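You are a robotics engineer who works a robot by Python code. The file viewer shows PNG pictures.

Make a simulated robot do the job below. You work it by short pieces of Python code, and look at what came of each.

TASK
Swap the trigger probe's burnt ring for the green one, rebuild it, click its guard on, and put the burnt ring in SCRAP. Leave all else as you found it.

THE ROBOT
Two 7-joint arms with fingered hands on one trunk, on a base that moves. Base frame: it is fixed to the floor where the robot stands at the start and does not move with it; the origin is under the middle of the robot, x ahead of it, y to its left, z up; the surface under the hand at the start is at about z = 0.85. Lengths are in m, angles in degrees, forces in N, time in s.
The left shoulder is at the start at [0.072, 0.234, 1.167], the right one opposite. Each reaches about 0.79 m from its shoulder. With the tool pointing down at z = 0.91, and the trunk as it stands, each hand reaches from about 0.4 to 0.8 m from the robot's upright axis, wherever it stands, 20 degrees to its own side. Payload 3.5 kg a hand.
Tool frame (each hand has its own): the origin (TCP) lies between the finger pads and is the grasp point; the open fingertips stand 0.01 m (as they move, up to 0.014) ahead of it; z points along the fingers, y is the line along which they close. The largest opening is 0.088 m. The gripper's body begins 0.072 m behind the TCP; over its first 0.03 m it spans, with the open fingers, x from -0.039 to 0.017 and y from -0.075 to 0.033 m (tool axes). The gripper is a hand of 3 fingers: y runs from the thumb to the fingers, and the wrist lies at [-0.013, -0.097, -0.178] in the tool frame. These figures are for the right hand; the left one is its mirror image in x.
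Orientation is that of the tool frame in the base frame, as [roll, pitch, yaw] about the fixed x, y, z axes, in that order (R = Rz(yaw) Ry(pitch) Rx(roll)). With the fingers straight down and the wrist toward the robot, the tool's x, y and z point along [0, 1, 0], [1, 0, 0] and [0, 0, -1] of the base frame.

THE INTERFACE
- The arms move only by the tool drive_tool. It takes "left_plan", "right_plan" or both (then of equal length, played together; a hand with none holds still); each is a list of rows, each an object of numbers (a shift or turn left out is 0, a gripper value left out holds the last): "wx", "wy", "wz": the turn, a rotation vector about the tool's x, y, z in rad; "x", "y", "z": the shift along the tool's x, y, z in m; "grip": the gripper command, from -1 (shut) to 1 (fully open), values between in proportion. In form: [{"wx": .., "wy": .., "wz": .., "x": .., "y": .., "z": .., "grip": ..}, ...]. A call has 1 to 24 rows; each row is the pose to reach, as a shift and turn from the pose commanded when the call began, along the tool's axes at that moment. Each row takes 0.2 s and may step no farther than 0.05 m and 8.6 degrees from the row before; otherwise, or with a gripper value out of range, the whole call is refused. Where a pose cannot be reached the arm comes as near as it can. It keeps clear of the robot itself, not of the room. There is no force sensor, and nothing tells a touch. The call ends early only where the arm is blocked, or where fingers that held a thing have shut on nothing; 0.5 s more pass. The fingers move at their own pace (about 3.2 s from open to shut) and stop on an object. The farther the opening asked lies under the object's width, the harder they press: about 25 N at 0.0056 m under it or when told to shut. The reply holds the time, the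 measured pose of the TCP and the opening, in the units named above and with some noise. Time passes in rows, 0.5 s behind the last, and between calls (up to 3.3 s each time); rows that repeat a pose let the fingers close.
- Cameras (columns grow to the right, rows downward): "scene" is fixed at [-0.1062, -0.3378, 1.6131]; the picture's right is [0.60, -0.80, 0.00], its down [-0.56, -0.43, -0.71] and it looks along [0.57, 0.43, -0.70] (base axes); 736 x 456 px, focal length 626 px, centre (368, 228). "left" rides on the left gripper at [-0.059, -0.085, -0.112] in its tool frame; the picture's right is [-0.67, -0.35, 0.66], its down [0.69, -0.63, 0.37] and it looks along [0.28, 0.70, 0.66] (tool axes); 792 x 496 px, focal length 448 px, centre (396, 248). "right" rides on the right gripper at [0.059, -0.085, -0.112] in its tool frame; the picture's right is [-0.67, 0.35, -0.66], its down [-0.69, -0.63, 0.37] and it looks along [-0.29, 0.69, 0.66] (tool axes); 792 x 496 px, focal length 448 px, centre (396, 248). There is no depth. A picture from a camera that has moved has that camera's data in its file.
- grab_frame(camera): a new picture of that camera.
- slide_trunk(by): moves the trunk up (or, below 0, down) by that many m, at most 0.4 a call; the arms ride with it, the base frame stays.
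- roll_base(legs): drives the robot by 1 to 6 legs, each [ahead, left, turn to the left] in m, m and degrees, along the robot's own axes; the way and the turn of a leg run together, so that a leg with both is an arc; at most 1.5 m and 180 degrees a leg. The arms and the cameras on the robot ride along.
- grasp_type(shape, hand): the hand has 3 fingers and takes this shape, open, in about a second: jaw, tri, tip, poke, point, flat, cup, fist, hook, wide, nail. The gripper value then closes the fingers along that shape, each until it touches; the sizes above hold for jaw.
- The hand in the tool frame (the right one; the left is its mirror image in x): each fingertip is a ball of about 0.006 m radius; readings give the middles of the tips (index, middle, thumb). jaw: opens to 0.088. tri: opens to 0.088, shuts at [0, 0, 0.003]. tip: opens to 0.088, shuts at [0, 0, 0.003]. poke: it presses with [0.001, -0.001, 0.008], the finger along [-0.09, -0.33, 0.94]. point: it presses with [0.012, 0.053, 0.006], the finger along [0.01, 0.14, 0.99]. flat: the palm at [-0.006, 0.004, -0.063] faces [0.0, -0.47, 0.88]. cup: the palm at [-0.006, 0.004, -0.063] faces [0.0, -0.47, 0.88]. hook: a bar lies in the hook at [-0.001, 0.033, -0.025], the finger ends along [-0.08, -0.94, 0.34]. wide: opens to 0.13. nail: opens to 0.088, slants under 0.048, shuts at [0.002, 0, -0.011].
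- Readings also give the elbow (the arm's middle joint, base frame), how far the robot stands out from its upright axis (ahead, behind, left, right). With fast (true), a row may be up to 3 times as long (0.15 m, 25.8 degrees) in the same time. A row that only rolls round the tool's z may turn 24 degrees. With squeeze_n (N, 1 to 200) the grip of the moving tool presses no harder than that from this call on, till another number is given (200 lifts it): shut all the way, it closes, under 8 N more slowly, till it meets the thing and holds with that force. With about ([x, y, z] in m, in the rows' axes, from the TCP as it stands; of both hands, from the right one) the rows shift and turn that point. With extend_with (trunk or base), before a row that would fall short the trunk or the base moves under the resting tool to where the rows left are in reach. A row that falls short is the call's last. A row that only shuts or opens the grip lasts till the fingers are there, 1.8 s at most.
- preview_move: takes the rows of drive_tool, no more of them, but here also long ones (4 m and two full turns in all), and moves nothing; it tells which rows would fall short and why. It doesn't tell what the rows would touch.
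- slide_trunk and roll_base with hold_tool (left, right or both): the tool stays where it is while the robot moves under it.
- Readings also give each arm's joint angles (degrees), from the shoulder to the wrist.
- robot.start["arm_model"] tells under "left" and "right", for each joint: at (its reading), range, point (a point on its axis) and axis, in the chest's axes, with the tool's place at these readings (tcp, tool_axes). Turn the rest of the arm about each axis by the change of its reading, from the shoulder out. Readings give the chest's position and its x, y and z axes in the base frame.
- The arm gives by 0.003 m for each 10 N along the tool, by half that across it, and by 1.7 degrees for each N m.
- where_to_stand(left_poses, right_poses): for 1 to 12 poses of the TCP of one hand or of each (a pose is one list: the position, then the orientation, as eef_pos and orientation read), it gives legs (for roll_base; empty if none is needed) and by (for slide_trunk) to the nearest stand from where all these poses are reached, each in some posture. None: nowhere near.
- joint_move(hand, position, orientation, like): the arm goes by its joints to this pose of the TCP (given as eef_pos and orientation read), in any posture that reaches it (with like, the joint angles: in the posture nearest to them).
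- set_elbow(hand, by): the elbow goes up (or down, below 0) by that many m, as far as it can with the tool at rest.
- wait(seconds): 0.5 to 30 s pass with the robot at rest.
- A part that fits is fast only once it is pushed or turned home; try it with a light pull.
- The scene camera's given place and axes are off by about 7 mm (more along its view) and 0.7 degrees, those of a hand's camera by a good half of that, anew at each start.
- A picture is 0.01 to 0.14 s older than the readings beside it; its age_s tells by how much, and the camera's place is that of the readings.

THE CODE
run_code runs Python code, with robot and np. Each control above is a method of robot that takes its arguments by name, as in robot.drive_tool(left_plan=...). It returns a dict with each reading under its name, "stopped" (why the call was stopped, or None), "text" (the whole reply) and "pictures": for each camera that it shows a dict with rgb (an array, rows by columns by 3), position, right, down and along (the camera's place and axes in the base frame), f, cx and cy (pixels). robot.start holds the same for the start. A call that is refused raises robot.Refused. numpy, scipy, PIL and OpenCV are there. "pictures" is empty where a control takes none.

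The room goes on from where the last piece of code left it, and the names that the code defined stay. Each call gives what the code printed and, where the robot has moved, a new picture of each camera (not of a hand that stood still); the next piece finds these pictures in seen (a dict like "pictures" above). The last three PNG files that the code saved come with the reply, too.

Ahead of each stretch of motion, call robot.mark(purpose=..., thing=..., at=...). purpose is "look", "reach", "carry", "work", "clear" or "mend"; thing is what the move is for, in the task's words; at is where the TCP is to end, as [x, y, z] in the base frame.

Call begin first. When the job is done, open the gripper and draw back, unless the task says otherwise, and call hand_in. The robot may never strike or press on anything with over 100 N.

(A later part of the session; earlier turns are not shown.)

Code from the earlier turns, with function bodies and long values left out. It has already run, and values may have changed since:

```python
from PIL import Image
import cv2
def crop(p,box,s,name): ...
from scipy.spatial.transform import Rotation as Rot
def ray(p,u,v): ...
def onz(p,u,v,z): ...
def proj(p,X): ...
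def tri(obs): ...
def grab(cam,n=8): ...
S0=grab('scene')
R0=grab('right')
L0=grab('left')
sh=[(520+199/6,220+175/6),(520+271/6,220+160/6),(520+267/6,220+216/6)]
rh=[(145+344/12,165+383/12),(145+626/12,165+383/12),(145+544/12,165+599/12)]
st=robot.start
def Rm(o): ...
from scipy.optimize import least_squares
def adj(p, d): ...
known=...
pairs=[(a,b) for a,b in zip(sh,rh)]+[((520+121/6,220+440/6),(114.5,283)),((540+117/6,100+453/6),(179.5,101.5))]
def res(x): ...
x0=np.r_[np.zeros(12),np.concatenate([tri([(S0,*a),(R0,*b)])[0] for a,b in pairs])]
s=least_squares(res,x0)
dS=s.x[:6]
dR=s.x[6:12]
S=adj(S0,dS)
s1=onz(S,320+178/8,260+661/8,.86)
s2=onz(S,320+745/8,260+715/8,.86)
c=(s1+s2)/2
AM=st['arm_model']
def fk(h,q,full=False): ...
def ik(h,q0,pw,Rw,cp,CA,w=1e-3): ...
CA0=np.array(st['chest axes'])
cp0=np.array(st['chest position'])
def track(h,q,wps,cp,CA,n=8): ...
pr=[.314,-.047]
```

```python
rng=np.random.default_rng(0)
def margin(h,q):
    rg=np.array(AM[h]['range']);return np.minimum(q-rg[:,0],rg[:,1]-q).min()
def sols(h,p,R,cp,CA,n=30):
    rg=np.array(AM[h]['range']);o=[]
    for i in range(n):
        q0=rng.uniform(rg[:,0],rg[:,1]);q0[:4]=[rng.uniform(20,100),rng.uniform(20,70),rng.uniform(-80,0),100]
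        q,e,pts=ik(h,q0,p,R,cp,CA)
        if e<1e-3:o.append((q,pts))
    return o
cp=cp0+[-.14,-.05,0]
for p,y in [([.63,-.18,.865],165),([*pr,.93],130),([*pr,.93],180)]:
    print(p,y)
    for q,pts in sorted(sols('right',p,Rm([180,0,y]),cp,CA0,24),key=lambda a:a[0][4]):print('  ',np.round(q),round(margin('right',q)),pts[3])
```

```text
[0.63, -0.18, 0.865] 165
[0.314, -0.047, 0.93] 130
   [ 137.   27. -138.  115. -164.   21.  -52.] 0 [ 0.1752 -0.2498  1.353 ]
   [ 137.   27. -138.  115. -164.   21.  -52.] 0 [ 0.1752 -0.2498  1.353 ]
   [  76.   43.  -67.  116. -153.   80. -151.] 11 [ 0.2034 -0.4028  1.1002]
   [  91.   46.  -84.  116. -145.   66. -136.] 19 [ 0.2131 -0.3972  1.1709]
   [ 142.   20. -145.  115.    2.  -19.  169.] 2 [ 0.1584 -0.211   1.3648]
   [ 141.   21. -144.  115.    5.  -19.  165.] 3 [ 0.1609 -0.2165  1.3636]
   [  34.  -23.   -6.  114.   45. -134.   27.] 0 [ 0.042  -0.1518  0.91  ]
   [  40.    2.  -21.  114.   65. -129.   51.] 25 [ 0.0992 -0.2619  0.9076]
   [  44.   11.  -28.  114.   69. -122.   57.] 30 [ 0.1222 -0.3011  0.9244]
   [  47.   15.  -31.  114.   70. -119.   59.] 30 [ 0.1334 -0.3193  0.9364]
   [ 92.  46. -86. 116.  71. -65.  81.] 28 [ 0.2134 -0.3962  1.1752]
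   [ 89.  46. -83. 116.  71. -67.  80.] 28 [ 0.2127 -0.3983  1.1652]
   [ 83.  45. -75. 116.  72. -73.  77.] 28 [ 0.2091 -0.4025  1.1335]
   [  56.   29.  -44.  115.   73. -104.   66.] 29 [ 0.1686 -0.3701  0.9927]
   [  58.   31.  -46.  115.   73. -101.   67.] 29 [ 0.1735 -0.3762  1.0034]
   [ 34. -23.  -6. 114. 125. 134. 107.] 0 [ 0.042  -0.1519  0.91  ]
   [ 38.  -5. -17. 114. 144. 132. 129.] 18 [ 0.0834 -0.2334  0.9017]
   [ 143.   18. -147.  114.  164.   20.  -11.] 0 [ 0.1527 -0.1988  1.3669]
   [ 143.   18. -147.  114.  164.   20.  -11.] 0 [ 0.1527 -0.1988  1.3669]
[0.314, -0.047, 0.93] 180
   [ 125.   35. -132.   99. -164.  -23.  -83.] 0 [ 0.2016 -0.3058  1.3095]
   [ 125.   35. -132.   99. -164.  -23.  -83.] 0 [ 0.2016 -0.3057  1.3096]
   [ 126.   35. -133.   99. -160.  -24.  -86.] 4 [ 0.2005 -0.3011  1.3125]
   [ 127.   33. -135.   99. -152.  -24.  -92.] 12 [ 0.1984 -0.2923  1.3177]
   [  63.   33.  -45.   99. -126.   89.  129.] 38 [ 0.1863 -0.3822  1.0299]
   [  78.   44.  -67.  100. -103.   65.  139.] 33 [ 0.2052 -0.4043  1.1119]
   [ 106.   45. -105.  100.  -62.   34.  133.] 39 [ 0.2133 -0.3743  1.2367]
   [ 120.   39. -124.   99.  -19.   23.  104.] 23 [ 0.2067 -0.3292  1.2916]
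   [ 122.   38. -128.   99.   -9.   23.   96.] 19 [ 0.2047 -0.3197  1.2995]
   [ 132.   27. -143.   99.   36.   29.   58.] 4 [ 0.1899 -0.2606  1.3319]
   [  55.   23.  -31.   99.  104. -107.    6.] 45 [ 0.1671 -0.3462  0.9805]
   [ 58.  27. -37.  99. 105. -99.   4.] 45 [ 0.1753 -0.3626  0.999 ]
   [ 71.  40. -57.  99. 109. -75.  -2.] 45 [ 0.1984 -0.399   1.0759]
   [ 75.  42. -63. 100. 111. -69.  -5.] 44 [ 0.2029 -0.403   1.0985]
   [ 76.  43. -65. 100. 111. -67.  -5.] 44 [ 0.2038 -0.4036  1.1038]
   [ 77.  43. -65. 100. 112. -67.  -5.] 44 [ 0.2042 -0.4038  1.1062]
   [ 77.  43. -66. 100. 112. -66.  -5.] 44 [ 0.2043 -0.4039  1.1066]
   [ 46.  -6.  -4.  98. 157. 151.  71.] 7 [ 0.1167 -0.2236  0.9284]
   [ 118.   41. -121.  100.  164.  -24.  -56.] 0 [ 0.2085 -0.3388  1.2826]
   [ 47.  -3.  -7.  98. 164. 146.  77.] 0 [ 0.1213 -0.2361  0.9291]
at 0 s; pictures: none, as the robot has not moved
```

```python
def stand(dx,dy,hd,dz):
    Rz=Rm([0,0,hd]);return Rz@cp0+[dx,dy,dz],(Rz@CA0.T).T
for s_ in [(-.075,-.075,15,0),(-.075,-.075,15,-.06),(-.06,-.1,15,-.04),(-.06,-.12,20,-.04),(-.05,-.06,15,-.04),(-.04,-.12,20,0)]:
    cp,CA=stand(*s_);print(s_)
    q1,e,_=ik('right',[75,42,-63,100,90,-69,30],[*pr,.93],Rm([180,0,150]),cp,CA)
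    for ys in [range(150,231,40),range(120,29,-30)]:
        oo=track('right',q1,[[*pr,.93,y] for y in ys],cp,CA,n=3)
        for y,(q,e,pts) in zip(ys,oo):print('  ',y,np.round(q),round(e,4),round(margin('right',q)),pts[3])
    o=track('right',q1,[[*pr,1.06,150]],cp,CA);print('high',np.round(o[-1][0]),o[-1][1],o[-1][2][3])
    o=track('right',q1,[[.4,-.3,1.0,150],[.635,-.18,.86,160]],cp,CA);print('ring',np.round(o[-1][0]),o[-1][1],o[-1][2][3])
    for y in (30,60,90):
        o=track('left',AM['left']['at'],[[*pr,1.08,y],[*pr,.95,y]],cp,CA);print('left',y,np.round(o[0][0]),np.round(o[-1][0]),round(o[-1][1],4),o[-1][2][3])
```

```text
(-0.075, -0.075, 15, 0)
   150 [ 65.  59. -62. 136.  73. -79.  71.] 0.0 8 [ 0.3167 -0.4216  1.098 ]
   190 [ 66.  60. -60. 124. 104. -64.   6.] 0.0 20 [ 0.316  -0.4263  1.1061]
   230 [ 69.  51. -58. 108. 135. -89. -34.] 0.0 29 [ 0.333  -0.3793  1.0902]
   120 [  72.   51.  -69.  139.   75. -109.  120.] 0.0 5 [ 0.3366 -0.3757  1.1004]
   90 [  98.   43.  -92.  134.   93. -118.  170.] 0.0 2 [ 0.3566 -0.2947  1.1967]
   60 [ 153.    6. -139.  123.  114.  -46.  171.] 0.0 1 [ 0.1786 -0.09    1.3799]
   30 [ 151.    3. -140.  111.  150.  -58.  171.] 0.0 1 [ 0.1842 -0.0786  1.3641]
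high [ 85.  65. -54. 136. 102. -85.  73.] 1.466356730796714e-09 [ 0.3252 -0.4169  1.1928]
ring [ 66.  41. -37.  39. 113. -78. -37.] 2.5243682607375053e-09 [ 0.3355 -0.3422  1.0647]
left 30 [ 91.  35. -54. 112. 108. -86.  46.] [ 76.  33. -62. 114.  87. -77.  41.] 0.0 [0.1887 0.3131 1.0829]
left 60 [103.  38. -65. 118.  98. -90.  88.] [ 89.  33. -76. 120.  75. -84.  91.] 0.0 [0.2078 0.298  1.1414]
left 90 [122.  34. -82. 117. 105. -94. 127.] [107.  26. -90. 118.  84. -95. 136.] 0.0 [0.2254 0.2375 1.2207]
(-0.075, -0.075, 15, -0.06)
   150 [ 75.  63. -59. 138.  86. -81.  73.] 0.0 6 [ 0.3247 -0.4198  1.0876]
   190 [ 71.  62. -53. 125. 114. -72.  10.] 0.0 19 [ 0.3209 -0.4242  1.0698]
   230 [ 72.  51. -52. 109. 143. -97. -26.] 0.0 21 [ 0.3387 -0.3753  1.0509]
   120 [  88.   56.  -71.  141.   87. -105.  123.] 0.0 3 [ 0.344  -0.3726  1.1202]
   90 [ 115.   47.  -96.  136.  101. -106.  164.] 0.0 8 [ 0.3348 -0.2932  1.227 ]
   60 [ 151.   24. -128.  125.  120.  -67.  170.] 0.0 2 [ 0.2157 -0.1665  1.3483]
   30 [ 155.   13. -136.  113.  152.  -69.  171.] 0.0 1 [ 0.1821 -0.1191  1.3421]
high [ 96.  68. -54. 132. 114. -86.  71.] 5.924462488174224e-10 [ 0.3169 -0.4159  1.1804]
ring [ 69.  45. -37.  46. 115. -84. -28.] 1.4641479522050732e-09 [ 0.3386 -0.3578  1.0273]
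left 30 [ 98.  36. -50. 107. 118. -90.  46.] [ 83.  34. -59. 114.  97. -81.  44.] 0.0 [0.1986 0.3127 1.0656]
left 60 [111.  39. -62. 114. 109. -91.  85.] [ 98.  36. -73. 121.  85. -84.  91.] 0.0 [0.2076 0.2982 1.1356]
left 90 [128.  37. -78. 112. 114. -96. 121.] [117.  30. -89. 119.  93. -90. 133.] 0.0 [0.2084 0.2368 1.2226]
(-0.06, -0.1, 15, -0.04)
   150 [ 75.  56. -63. 137.  80. -85.  79.] 0.0 7 [ 0.3517 -0.414   1.0894]
   190 [ 72.  57. -58. 125. 106. -70.  15.] 0.0 19 [ 0.3454 -0.4261  1.0786]
   230 [ 73.  47. -55. 109. 137. -92. -25.] 0.0 27 [ 0.3576 -0.3806  1.062 ]
   120 [  88.   49.  -74.  139.   85. -109.  129.] 0.0 5 [ 0.3684 -0.3612  1.1247]
   90 [ 117.   39.  -99.  133.  100. -104.  169.] 0.0 3 [ 0.3492 -0.2747  1.2452]
   60 [ 154.   13. -130.  121.  124.  -60.  169.] 0.0 3 [ 0.2015 -0.1451  1.3601]
   30 [ 155.    6. -134.  109.  156.  -68.  172.] 0.0001 0 [ 0.1875 -0.1165  1.3453]
high [ 96.  62. -56. 133. 108. -87.  78.] 8.838542476138239e-10 [ 0.3469 -0.4121  1.192 ]
ring [ 66.  45. -39.  53. 112. -79. -24.] 1.0631263707199823e-09 [ 0.3487 -0.3863  1.0331]
left 30 [ 94.  41. -50. 114. 117. -88.  46.] [ 79.  39. -59. 120.  95. -79.  43.] 0.0 [0.1958 0.3133 1.0722]
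left 60 [107.  44. -62. 121. 107. -90.  87.] [ 93.  40. -73. 126.  82. -84.  91.] 0.0 [0.2105 0.2984 1.1376]
left 90 [126.  41. -79. 120. 112. -95. 124.] [114.  33. -90. 125.  89. -92. 136.] 0.0 [0.222  0.2351 1.2277]
(-0.06, -0.12, 20, -0.04)
   150 [ 75.  58. -63. 139.  80. -87.  85.] 0.0 5 [ 0.3748 -0.4068  1.0916]
   190 [ 70.  60. -57. 128. 104. -69.  20.] 0.0 16 [ 0.367  -0.4253  1.0809]
   230 [ 71.  51. -54. 112. 135. -89. -23.] 0.0 29 [ 0.3771 -0.3829  1.0638]
   120 [  89.   50.  -76.  140.   87. -111.  135.] 0.0 4 [ 0.3888 -0.3489  1.1317]
   90 [ 122.   39. -105.  133.  101.  -99.  172.] 0.0004 0 [ 0.3521 -0.2562  1.2682]
   60 [ 155.   13. -133.  121.  127.  -58.  168.] 0.0 4 [ 0.1981 -0.1404  1.3623]
   30 [ 155.    7. -137.  109.  159.  -68.  172.] 0.0001 0 [ 0.1891 -0.1162  1.346 ]
high [ 96.  64. -56. 135. 108. -89.  83.] 1.0914348390345089e-09 [ 0.3687 -0.406   1.1945]
ring [ 62.  53. -43.  61. 114. -73. -21.] 1.1571635833342633e-09 [ 0.3622 -0.4143  1.0397]
left 30 [ 94.  38. -49. 111. 118. -89.  41.] [ 79.  36. -58. 116.  97. -80.  36.] 0.0 [0.1669 0.3011 1.064 ]
left 60 [105.  42. -60. 118. 107. -89.  80.] [ 91.  38. -71. 124.  82. -83.  84.] 0.0 [0.1794 0.294  1.1261]
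left 90 [123.  40. -77. 118. 110. -94. 118.] [111.  32. -87. 123.  87. -92. 129.] 0.0 [0.1963 0.2397 1.2118]
(-0.05, -0.06, 15, -0.04)
   150 [ 69.  63. -58. 144.  81. -84.  77.] 0.0 0 [ 0.3416 -0.4163  1.0856]
   190 [ 65.  64. -52. 131. 109. -71.  13.] 0.0 13 [ 0.3345 -0.4256  1.0757]
   230 [ 69.  54. -53. 116. 139. -92. -26.] 0.0 25 [ 0.3549 -0.3804  1.0628]
   120 [  80.   55.  -68.  144.   86. -113.  129.] 0.0164 0 [ 0.3671 -0.3627  1.1045]
   90 [ 117.   45. -101.  142.   98. -105.  172.] 0.0015 0 [ 0.3589 -0.2653  1.2499]
   60 [ 160.   13. -135.  130.  118.  -50.  170.] 0.0 2 [ 0.1859 -0.1064  1.3756]
   30 [ 158.    8. -137.  119.  152.  -60.  171.] 0.0 1 [ 0.1857 -0.0866  1.3609]
high [ 90.  69. -49. 139. 112. -89.  76.] 1.7436686947709902e-09 [ 0.3408 -0.4116  1.1811]
ring [ 63.  53. -43.  58. 119. -76. -27.] 1.5566027686416984e-09 [ 0.3479 -0.3844  1.0415]
left 30 [ 98.  35. -52. 113. 113. -88.  52.] [ 83.  33. -63. 119.  91. -79.  50.] 0.0 [0.2257 0.3219 1.0796]
left 60 [111.  38. -64. 119. 106. -91.  92.] [ 98.  33. -76. 124.  82. -85.  98.] 0.0 [0.2392 0.2988 1.1512]
left 90 [131.  34. -80. 117. 113. -94. 128.] [119.  26. -92. 121.  92. -91. 141.] 0.0 [0.2376 0.2274 1.2446]
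(-0.04, -0.12, 20, 0)
   150 [ 68.  53. -65. 141.  71. -91.  88.] 0.0 3 [ 0.3893 -0.401   1.09  ]
   190 [ 67.  58. -62. 130.  93. -65.  22.] 0.0 14 [ 0.3836 -0.4246  1.1004]
   230 [ 69.  51. -60. 115. 128. -81. -26.] 0.0 29 [ 0.3937 -0.3865  1.0923]
   120 [  79.   45.  -76.  141.   81. -120.  140.] 0.0 3 [ 0.4058 -0.3385  1.1153]
   90 [ 129.   28. -116.  133.   93.  -86.  172.] 0.0271 0 [ 0.3459 -0.2008  1.3228]
   60 [ 160.   -1. -136.  121.  130.  -43.  167.] 0.0 5 [ 0.1675 -0.0905  1.3777]
   30 [ 154.   -1. -138.  110.  160.  -60.  172.] 0.0001 0 [ 0.1926 -0.0871  1.3625]
high [ 89.  60. -56. 140. 101. -93.  91.] 2.2255239458474855e-09 [ 0.3981 -0.3948  1.1996]
ring [ 55.  52. -40.  66. 109. -70. -20.] 7.845833442947909e-10 [ 0.3687 -0.4248  1.0517]
left 30 [ 89.  39. -52. 118. 112. -86.  43.] [ 73.  36. -61. 120.  90. -77.  37.] 0.0 [0.1743 0.3071 1.0779]
left 60 [101.  42. -63. 125. 100. -89.  86.] [ 85.  37. -74. 127.  75. -84.  87.] 0.0 [0.1953 0.2968 1.1323]
left 90 [121.  39. -80. 125. 104. -94. 126.] [104.  30. -89. 127.  81. -97. 136.] 0.0 [0.2248 0.2396 1.2142]
at 0 s; pictures: none, as the robot has not moved
```

```python
for i in range(3):
    p=robot.grab_frame(camera='left')['pictures']['left'];print(p['position'],p['along'])
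robot.mark(purpose='reach',thing='trigger probe',at=[0.30,0.134,1.083])
r=robot.roll_base(legs=[[-0.097,-0.088,15]]);print(r['text'])
```

```text
[0.3468 0.0673 1.1945] [ 0.6933  0.2849 -0.6619]
[0.3468 0.0673 1.1945] [ 0.6933  0.2849 -0.6619]
[0.3468 0.0673 1.1945] [ 0.6933  0.2849 -0.6619]
clock: 1.9
left_eef_pos: [0.3022, 0.1328, 1.0841]
left_orientation: [-179.9, -0.1, 105.0]
left_gripper_width: 0.0874
left_shape: jaw
left_fingertips: [[-0.0054, 0.0492, 0.0024], [0.0093, 0.0498, 0.0034], [0.0, -0.0508, 0.0017]]
left_joint angles: [93.9, 65.1, -59.1, 131.7, 109.3, -114.9, 124.2]
left_elbow: [0.0947, 0.387, 1.2252]
right_eef_pos: [0.4406, -0.2476, 1.1401]
right_orientation: [-179.8, -0.1, 104.9]
right_gripper_width: 0.0877
right_shape: jaw
right_fingertips: [[0.0048, 0.0487, 0.0022], [-0.0093, 0.0503, 0.0034], [-0.0003, -0.0499, 0.0012]]
right_joint angles: [82.9, 89.7, -45.7, 120.7, -127.1, 99.3, -156.5]
right_elbow: [0.2285, -0.5333, 1.2353]
trunk travel left (down, up): [-0.231, 0.224]
robot x, y, heading: [-0.0822, -0.0994, 15.0]
stands out: [0.534, 0.264, 0.486, 0.569]
chest position: [-0.0709, -0.0972, 1.1542]
chest axes: [[0.9574, 0.2548, -0.1355], [-0.2571, 0.9664, 0.0009], [0.1312, 0.034, 0.9908]]
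at 2 s; pictures: scene, right, left
```

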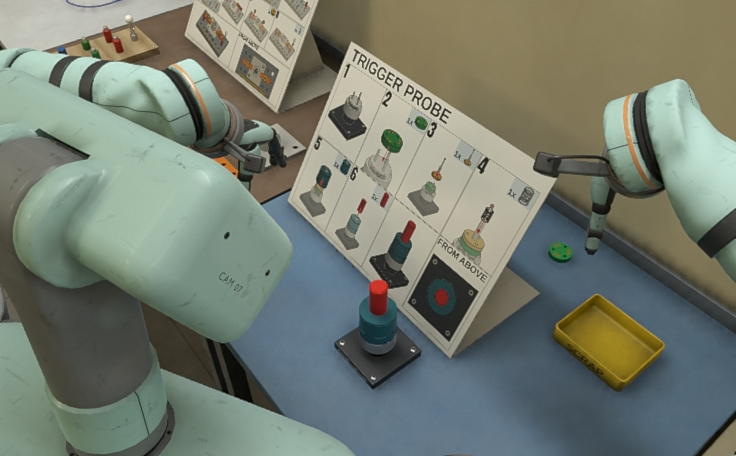

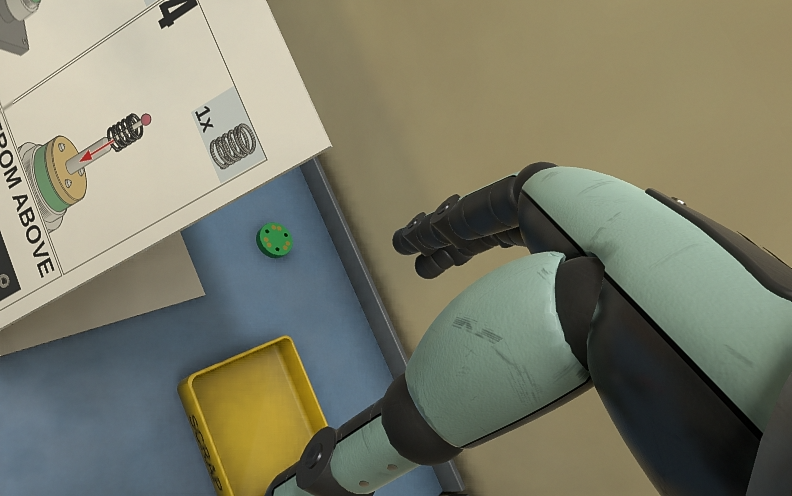

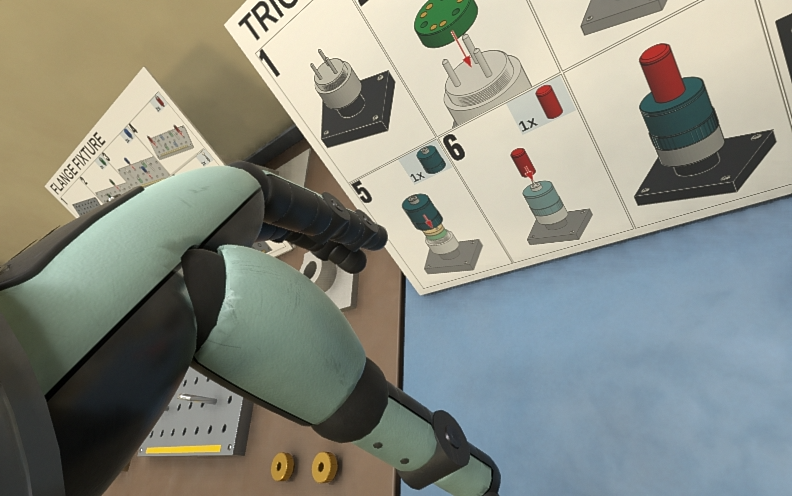

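```python
last=r
S1=grab('scene');R1=grab('right');L1=grab('left')
crop(R1,(0,80,270,260),4,'a.png');crop(L1,(290,0,620,290),3.5,'b.png');crop(S1,(320,265,440,395),8,'c.png')
for h,p in (('left',L1),('right',R1)):
    R=Rm(r[h+'_orientation']);print(R.T@(p['position']-r[h+'_eef_pos']),R.T@p['along'],R.T@p['right'])
for h,p in (('left',L0),('right',R0)):
    R=Rm(st[h+'_orientation']);print(R.T@(p['position']-st[h+'_eef_pos']),R.T@p['along'],R.T@p['right'])
print(r['pictures']['left']['position'],L1['position'],seen['left']['position'])
S=adj(S1,dS);print('front edge',onz(S,229,343,.855),onz(S,284,415,.855))
from scipy.interpolate import CubicSpline,PchipInterpolator
from scipy.spatial.transform import Slerp
cmd={}
def sync(h,r): cmd[h]=(np.array(r[h+'_eef_pos']),Rm(r[h+'_orientation']))
sync('left',r);sync('right',r)
def D(y): return Rm([180,0,y])
def yaw_of(R): return np.degrees(np.arctan2(R[1,0],R[0,0]))
def G(w): return float(np.clip(w/0.088*2-1,-1,1))
def rows_of(h,poses,grips=None):
    p0,R0_=cmd[h];o=[]
    for i,(p,R) in enumerate(poses):
        d=R0_.T@(np.array(p)-p0);w=Rot.from_matrix(R0_.T@R).as_rotvec()
        row=dict(zip(['x','y','z','wx','wy','wz'],map(float,np.r_[d,w])))
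        g=grips[i] if isinstance(grips,(list,tuple,np.ndarray)) else grips
        if g is not None: row['grip']=float(g)
        o.append(row)
    return o
def path(h,pts,R1_=None,step=.035,astep=7.5,n=None,blend=.03,rspan=(0,1),start=None):
    p0,R0_=start or cmd[h]
    if R1_ is None:R1_=R0_
    P=[np.array(p0)]+[np.array(p,float) for p in pts];Q=[P[0]]
    for i in range(1,len(P)-1):
        a=P[i-1]-P[i];b=P[i+1]-P[i];la=np.linalg.norm(a);lb=np.linalg.norm(b)
        A=P[i]+a/la*min(blend,la/2);B=P[i]+b/lb*min(blend,lb/2)
        Q+=[(1-t)**2*A+2*t*(1-t)*P[i]+t*t*B for t in np.linspace(0,1,12)]
    Q.append(P[-1]);Q=np.array(Q);sl=np.r_[0,np.cumsum(np.linalg.norm(np.diff(Q,axis=0),axis=1)+1e-9)]
    w=Rot.from_matrix(R0_.T@R1_).as_rotvec();ang=np.degrees(np.linalg.norm(w))
    def prof(n):
        v=np.ones(n)
        if n>=4: v[0]=v[-1]=.45
        if n>=8: v[1]=v[-2]=.85;v[0]=v[-1]=.35
        return np.cumsum(v)/v.sum()
    if n is None:
        n=1
        while n<24:
            m=np.diff(np.r_[0,prof(n)]).max()
            if m*sl[-1]<=step and m*ang/(rspan[1]-rspan[0])<=astep:break
            n+=1
    return [(np.array([np.interp(t*sl[-1],sl,Q[:,k]) for k in range(3)]),R0_@Rot.from_rotvec(w*np.clip((t-rspan[0])/(rspan[1]-rspan[0]),0,1)).as_matrix()) for t in prof(n)]
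LOG=[]
def show(r,hs):
    print('t',r['clock'],'stopped:',r['stopped'])
    for h in hs: print(' ',h,r[h+'_eef_pos'],r[h+'_orientation'],'w',r[h+'_gripper_width'],'err mm',np.round((np.array(r[h+'_eef_pos'])-cmd[h][0])*1e3,1),'q',r[h+'_joint angles'],'tips',r[h+'_fingertips'])
def drive(left=None,right=None,gl=None,gr=None,preview=False,**kw):
    global last
    a={}
    if left is not None:a['left_plan']=rows_of('left',left,gl)
    if right is not None:a['right_plan']=rows_of('right',right,gr)
    if preview:
        r=robot.preview_move(**a);print(r['text']);return r
    r=robot.drive_tool(**a,**kw);last=r;LOG.append(r)
    hs=[]
    for h,pl in (('left',left),('right',right)):
        if pl is not None: cmd[h]=(np.array(pl[-1][0]),pl[-1][1]);hs.append(h)
    show(r,hs)
    if r['stopped']:print(r['text'])
    return r
cp=np.array(r['chest position']);CA=np.array(r['chest axes'])
pl=path('left',[[.308,-.025,1.035]],D(45));print(len(pl));drive(left=pl,preview=True)
```

```text
[-0.0582 -0.0857 -0.1098] [0.2841 0.6943 0.6613] [-0.6712 -0.3485  0.6542]
[ 0.0573 -0.0845 -0.1111] [-0.2848  0.6952  0.6601] [-0.669   0.349  -0.6562]
[-0.0587 -0.0863 -0.111 ] [0.2836 0.6966 0.659 ] [-0.6678 -0.3496  0.6571]
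[ 0.0583 -0.0855 -0.1128] [-0.2868  0.6944  0.6601] [-0.6689  0.3482 -0.6568]
Traceback (most recent call last):
  File "code10", line 9, in <module>
    print(r['pictures']['left']['position'],L1['position'],seen['left']['position'])
          ~~~~~~~~~~~~~^^^^^^^^
KeyError: 'left'
at 2 s; pictures: a.png, b.png, c.png
```

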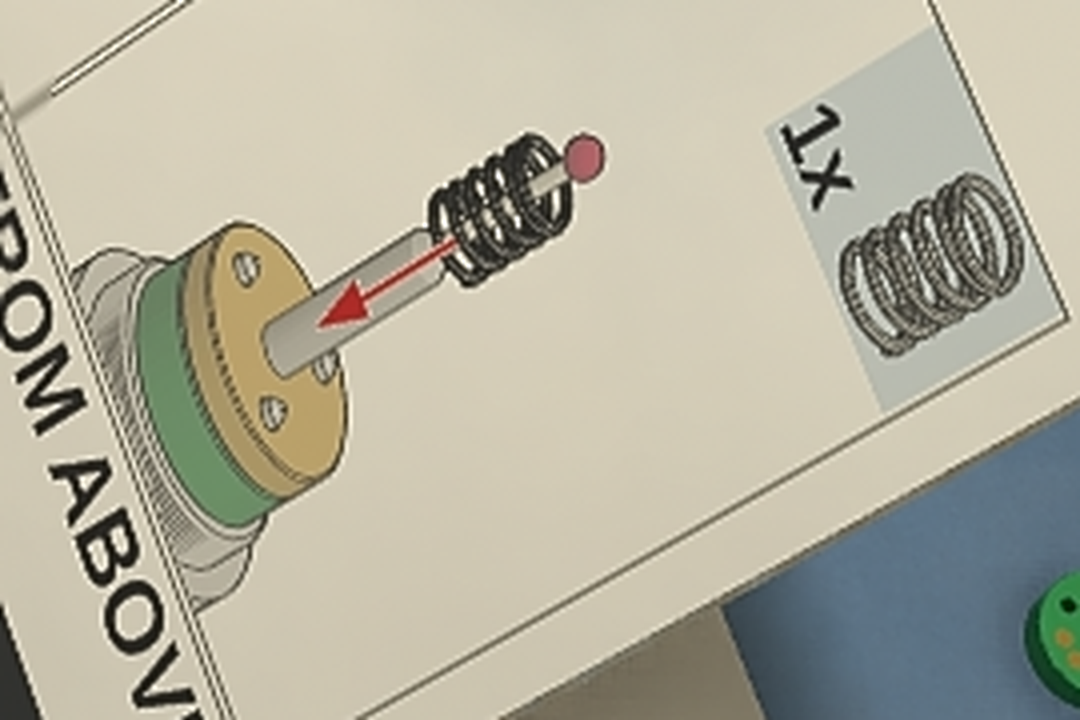

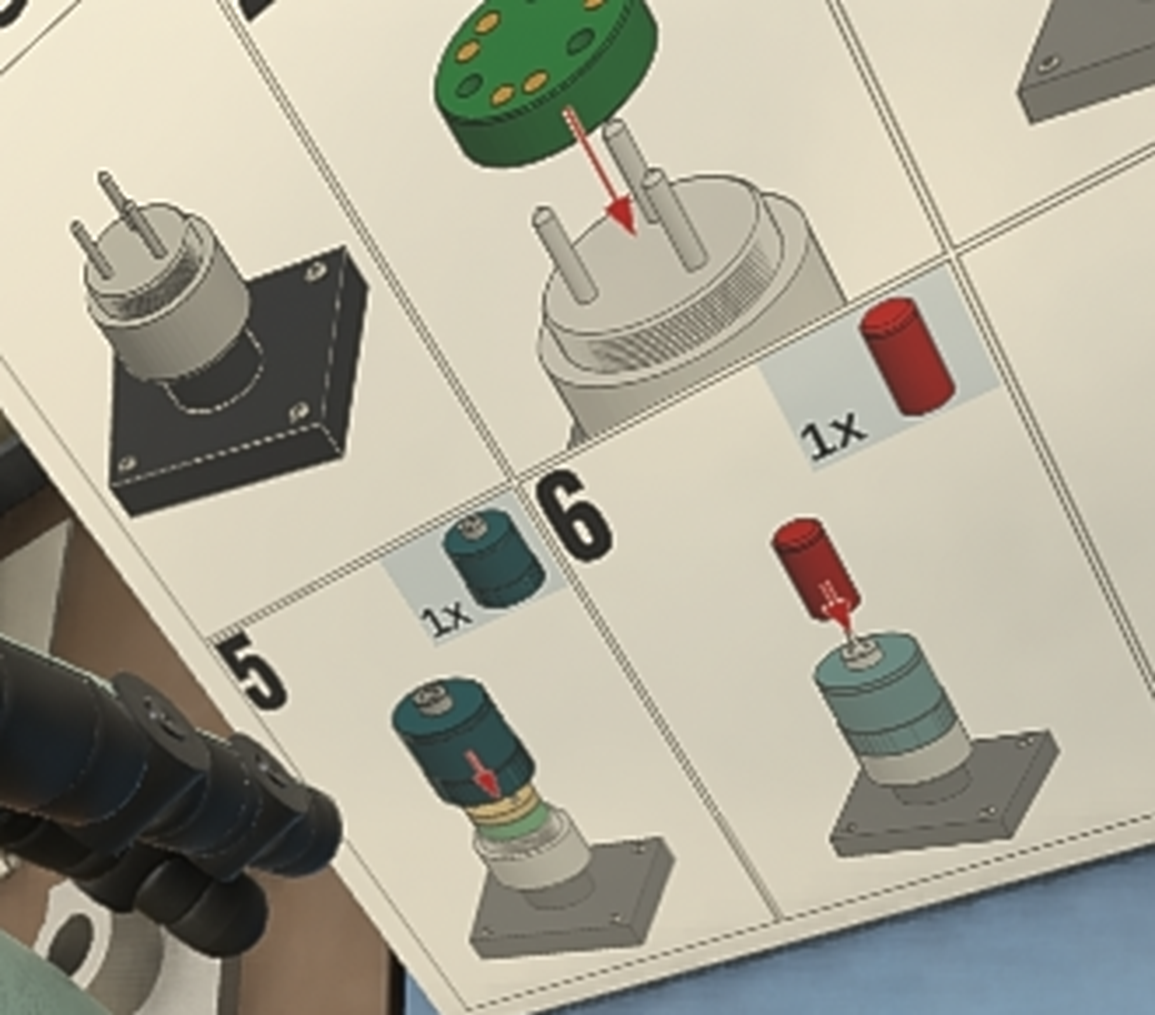

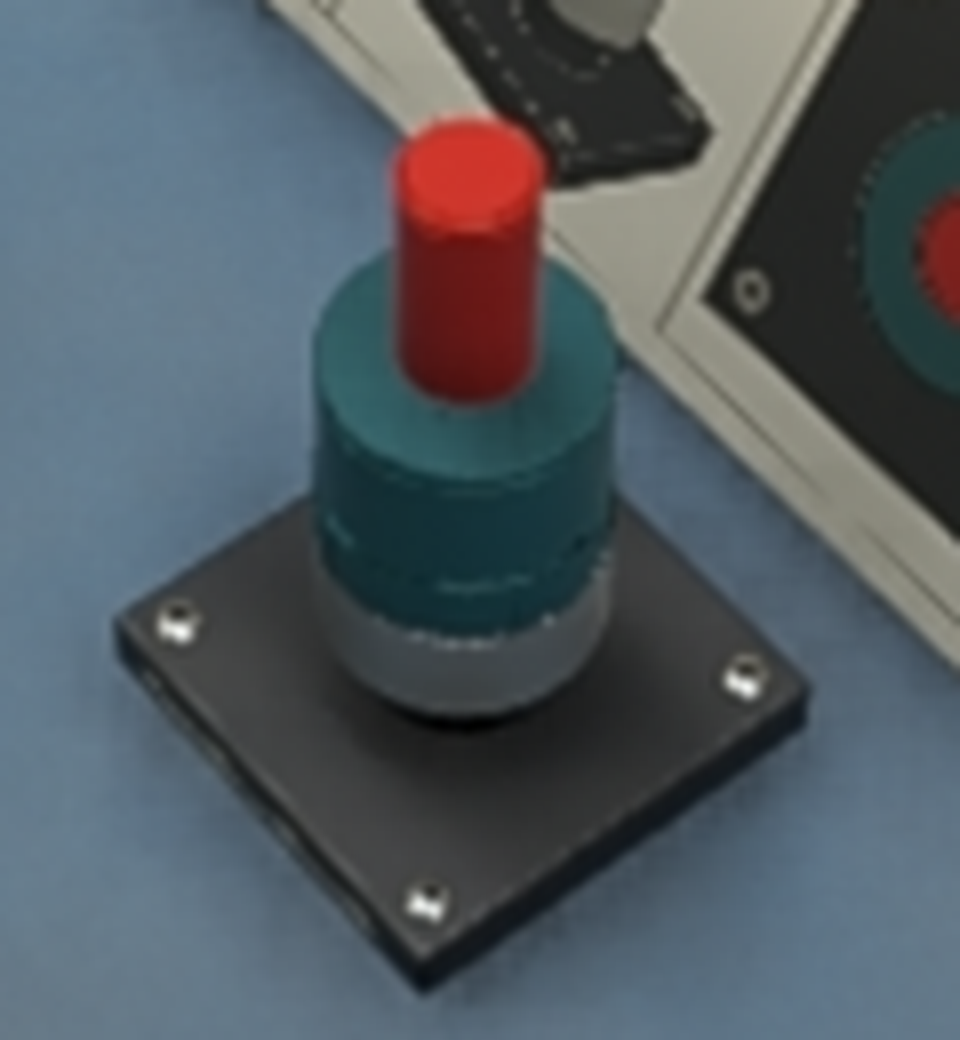

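```python
print(L1['position'],seen['left']['position'])
S=adj(S1,dS);print('front edge',onz(S,229,343,.855),onz(S,284,415,.855))
cmd={}
def sync(h,r): cmd[h]=(np.array(r[h+'_eef_pos']),Rm(r[h+'_orientation']))
def D(y): return Rm([180,0,y])
def yaw_of(R): return np.degrees(np.arctan2(R[1,0],R[0,0]))
def eul(R): return np.round(Rot.from_matrix(R).as_euler('xyz',degrees=True),2)
def G(w): return float(np.clip(w/0.088*2-1,-1,1))
def Cof(p):
    U,_,Vt=np.linalg.svd(np.array([p['right'],p['down'],p['along']]).T);return U@Vt
MT={'left':[],'right':[]}
def addmount(h,r,p):
    R=Rm(r[h+'_orientation']);MT[h].append((R.T@(p['position']-r[h+'_eef_pos']),R.T@Cof(p)))
def mount(h): return np.mean([m[0] for m in MT[h]],0),Rot.from_matrix([m[1] for m in MT[h]]).mean().as_matrix()
def tcp_of(h,p):
    t,C=mount(h);R=Cof(p)@C.T;return p['position']-R@t,R
addmount('left',st,L0);addmount('right',st,R0);addmount('left',r,L1);addmount('right',r,R1)
cmd['left']=tcp_of('left',L1);cmd['right']=tcp_of('right',R1)
def rows_of(h,poses,grips=None):
    p0,R0_=cmd[h];o=[]
    for i,(p,R) in enumerate(poses):
        d=R0_.T@(np.array(p)-p0);w=Rot.from_matrix(R0_.T@R).as_rotvec()
        row=dict(zip(['x','y','z','wx','wy','wz'],map(float,np.r_[d,w])))
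        g=grips[i] if isinstance(grips,(list,tuple,np.ndarray)) else grips
        if g is not None: row['grip']=float(g)
        o.append(row)
    return o
def prof(n):
    v=np.ones(n)
    if n>=4: v[0]=v[-1]=.45
    if n>=8: v[1]=v[-2]=.85;v[0]=v[-1]=.35
    return np.cumsum(v)/v.sum()
def path(h,pts,R1_=None,step=.035,astep=7.5,n=None,blend=.03,rspan=(0,1),start=None):
    p0,R0_=start or cmd[h]
    if R1_ is None:R1_=R0_
    P=[np.array(p0)]+[np.array(p,float) for p in pts];Q=[P[0]]
    for i in range(1,len(P)-1):
        a=P[i-1]-P[i];b=P[i+1]-P[i];la=np.linalg.norm(a);lb=np.linalg.norm(b)
        A=P[i]+a/la*min(blend,la/2);B=P[i]+b/lb*min(blend,lb/2)
        Q+=[(1-t)**2*A+2*t*(1-t)*P[i]+t*t*B for t in np.linspace(0,1,12)]
    Q.append(P[-1]);Q=np.array(Q);sl=np.r_[0,np.cumsum(np.linalg.norm(np.diff(Q,axis=0),axis=1)+1e-9)]
    w=Rot.from_matrix(R0_.T@R1_).as_rotvec();ang=np.degrees(np.linalg.norm(w))
    if n is None:
        n=1
        while n<24:
            m=np.diff(np.r_[0,prof(n)]).max()
            if m*sl[-1]<=step and m*ang/(rspan[1]-rspan[0])<=astep:break
            n+=1
    return [(np.array([np.interp(t*sl[-1],sl,Q[:,k]) for k in range(3)]),R0_@Rot.from_rotvec(w*np.clip((t-rspan[0])/(rspan[1]-rspan[0]),0,1)).as_matrix()) for t in prof(n)]
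LOG=[];now={}
def show(r,hs):
    print('t',r['clock'],'stopped:',r['stopped'])
    for h in hs:
        p=r['pictures'].get(h) or robot.grab_frame(camera=h)['pictures'][h]
        addmount(h,r,p);t,R=tcp_of(h,p);now[h]=(t,R)
        print(' ',h,t,eul(R),'w',r[h+'_gripper_width'],'err mm',np.round((t-cmd[h][0])*1e3,1),'deg',np.round(np.degrees(Rot.from_matrix(R@cmd[h][1].T).as_rotvec()),2),'\n    q',r[h+'_joint angles'],'tips',r[h+'_fingertips'])
def drive(left=None,right=None,gl=None,gr=None,preview=False,**kw):
    global last
    a={}
    if left is not None:a['left_plan']=rows_of('left',left,gl)
    if right is not None:a['right_plan']=rows_of('right',right,gr)
    if preview:
        r=robot.preview_move(**a);print(r['text']);return r
    r=robot.drive_tool(**a,**kw);last=r;LOG.append(r)
    hs=[]
    for h,pl in (('left',left),('right',right)):
        if pl is not None: cmd[h]=(np.array(pl[-1][0]),pl[-1][1]);hs.append(h)
    show(r,hs)
    if r['stopped']:print(r['text'])
    return r
cp=np.array(r['chest position']);CA=np.array(r['chest axes'])
pl=path('left',[[.314,-.040,1.035]],D(45));print(len(pl));_=drive(left=pl,preview=True)
# right hand: plan the change of wrist posture on its way toward the probe
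q0=np.array(r['right_joint angles'])
for tgt,y in [([.33,-.22,1.06],140),([.36,-.25,1.08],150)]:
    q1,e,pts=ik('right',[85,62,-56,125,105,-87,70],tgt,D(y),cp,CA);print(np.round(q1),e,pts[3])
    for t in np.linspace(0,1,9):
        p,R,pts,_=fk('right',q0+(q1-q0)*t);print('  ',cp+p@CA,cp+pts[5]@CA)
```

```text
[0.2347 0.0543 1.1939] [0.2347 0.0543 1.1939]
front edge [0.1916 0.1293 0.855 ] [ 0.1554 -0.0107  0.855 ]
10
every row is in reach
left fingertips at the last pose, as now bent (base frame): [[0.342, -0.077, 1.034], [0.353, -0.068, 1.033], [0.276, -0.004, 1.035]]
[ 63. 102. -39. 142. 110. -64.  48.] 3.929533705251818e-09 [ 0.1763 -0.5714  1.2378]
   [ 0.438  -0.2473  1.1423] [ 0.3477 -0.2851  1.32  ]
   [ 0.3744 -0.1726  1.1454] [ 0.3405 -0.288   1.3088]
   [ 0.3215 -0.1173  1.193 ] [ 0.3328 -0.2906  1.2978]
   [ 0.3117 -0.0924  1.2599] [ 0.3246 -0.293   1.2871]
   [ 0.3493 -0.0968  1.3018] [ 0.3159 -0.2952  1.2766]
   [ 0.4042 -0.1205  1.2868] [ 0.3069 -0.2973  1.2665]
   [ 0.4323 -0.1527  1.2178] [ 0.2974 -0.2991  1.2566]
   [ 0.4063 -0.1866  1.1287] [ 0.2876 -0.3008  1.247 ]
   [ 0.33 -0.22  1.06] [ 0.2773 -0.3024  1.2377]
[ 58. 106. -36. 130. 128. -62.  18.] 2.685559380364898e-09 [ 0.159  -0.5763  1.2475]
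   [ 0.438  -0.2473  1.1423] [ 0.3477 -0.2851  1.32  ]
   [ 0.3756 -0.1779  1.1473] [ 0.3464 -0.2941  1.3109]
   [ 0.3299 -0.1266  1.2025] [ 0.3443 -0.3026  1.3022]
   [ 0.3335 -0.1084  1.2784] [ 0.3418 -0.3105  1.2939]
   [ 0.3871 -0.1247  1.3252] [ 0.3387 -0.3177  1.286 ]
   [ 0.4541 -0.1627  1.3076] [ 0.3351 -0.3243  1.2784]
   [ 0.4846 -0.2036  1.2316] [ 0.3312 -0.3303  1.2712]
   [ 0.45   -0.2337  1.1394] [ 0.327  -0.3356  1.2643]
   [ 0.36 -0.25  1.08] [ 0.3224 -0.3402  1.2577]
at 2 s; pictures: scene
```

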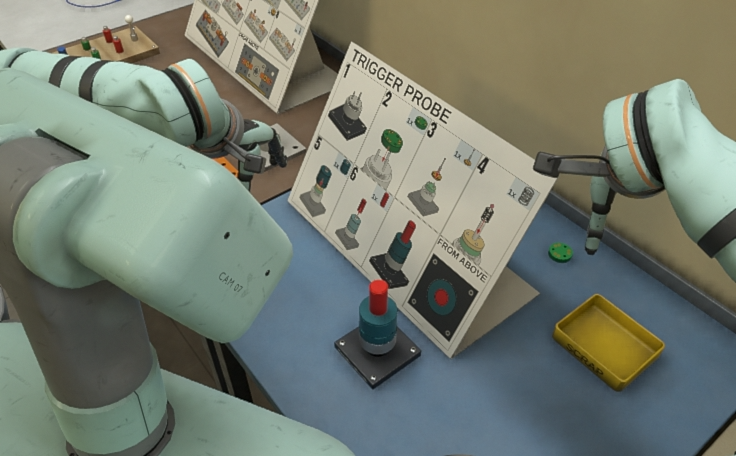

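```python
robot.mark(purpose='reach',thing='guard',at=[.314,-.047,.978])
pl=path('left',[[.312,-.02,1.07],[.314,-.047,1.035]],D(45))
r=drive(left=pl,gl=G(.06))
L2=grab('left');S2=grab('scene')
print(r['pictures'].keys(), r['pictures']['left']['position'],L2['position'])
```

```text
t 4.3 stopped: None
  left [ 0.314  -0.0473  1.0358] [179.77  -0.1   45.11] w 0.0593 err mm [-0.  -0.3  0.8] deg [-0.09 -0.23  0.11] 
    q [80.1, 34.2, -50.2, 118.8, 95.7, -96.5, 64.2] tips [[-0.0052, 0.0363, 0.0037], [0.0092, 0.0364, 0.0034], [0.0005, -0.0367, 0.0017]]
Traceback (most recent call last):
  File "code12", line 6, in <module>
    print(r['pictures'].keys(), r['pictures']['left']['position'],L2['position'])
                                ~~~~~~~~~~~~~^^^^^^^^
KeyError: 'left'
at 4 s; pictures: scene, left
```

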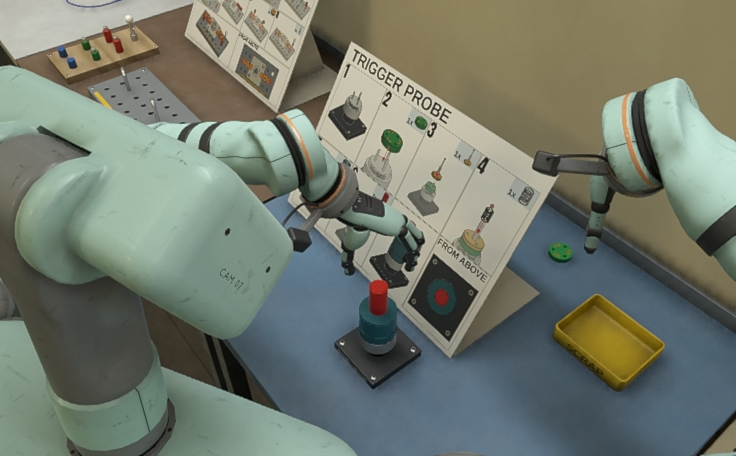

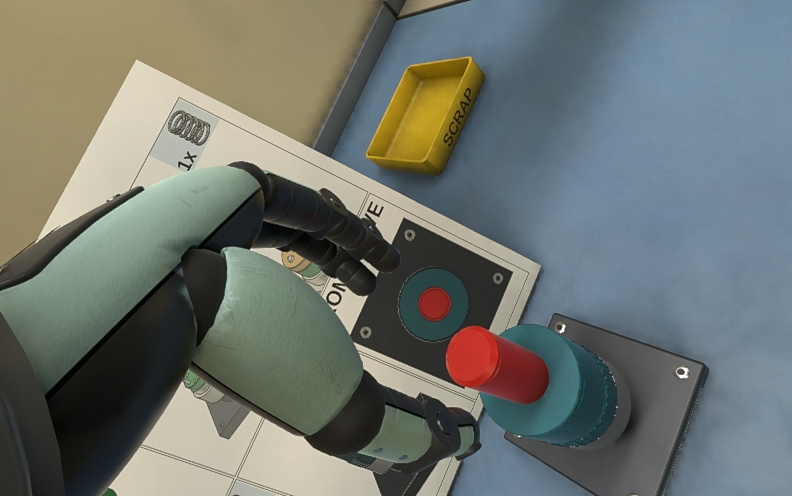

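```python
S=adj(S1,dS)
TR=tri([(S,559.5,175.5),(adj(R0,dR),179.5,101.5),(adj(R1,dR),331,146),(L2,136.5,60)]);BR=tri([(S,451,357.5),(L2,541,265.5)]);BL=tri([(S,288,201),(L1,422,295)]);TL=tri([(S,351.5,41.5),(L1,224,24)])
for a in (TR,BR,BL,TL):print(a)
O=BL[0];ex=BR[0]-BL[0];W=np.linalg.norm(ex);ex/=W;ey=(TR[0]-BR[0]+TL[0]-BL[0])/2;ey-=ex*(ey@ex);Hh=np.linalg.norm(ey);ey/=Hh;print(W,Hh)
CAL={'scene':dS.copy(),'right':dR.copy(),'left':np.zeros(6)}
views={'S1':('scene',S1),'L0':('left',L0),'L1':('left',L1),'L2':('left',L2),'R0':('right',R0),'R1':('right',R1)}
PX=0.0005
def plane_pts(u,v): return O+np.multiply.outer(u*PX-.01,ex)+np.multiply.outer(Hh+.01-v*PX,ey)
def rect(name):
    c,p=views[name];p=adj(p,CAL[c])
    u,v=np.meshgrid(np.arange(int((W+.02)/PX)),np.arange(int((Hh+.02)/PX)))
    X=plane_pts(u,v);uv=proj(p,X).astype(np.float32)-.5
    uv[((X-p['position'])@p['along'])<.02]=-10
    return cv2.remap(p['rgb'],uv[...,0],uv[...,1],cv2.INTER_CUBIC)
RC={k:rect(k) for k in views}
Image.fromarray(np.vstack([np.hstack([RC['S1'],RC['L0']]),np.hstack([RC['L1'],RC['L2']]),np.hstack([RC['R0'],RC['R1']])])).save('a.png')
crop(L2,(420,290,730,496),4,'b.png')
```

```text
(array([ 0.5093, -0.1774,  1.1123]), [array([-0.9,  1.3]), array([ 1.6, -0.9]), array([ 2.2, -2.2]), array([ 0.6, -0.5])])
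(array([ 0.3683, -0.1386,  0.8482]), [array([-0.,  0.]), array([-0.1, -0. ])])
(array([0.481 , 0.2796, 0.8355]), [array([-0.7,  0.5]), array([-0.2, -1.4])])
(array([0.6203, 0.2336, 1.11  ]), [array([0., 0.]), array([-0.1,  0.1])])
0.4332398786934891 0.30632296196886455
at 4 s; pictures: a.png, b.png
```

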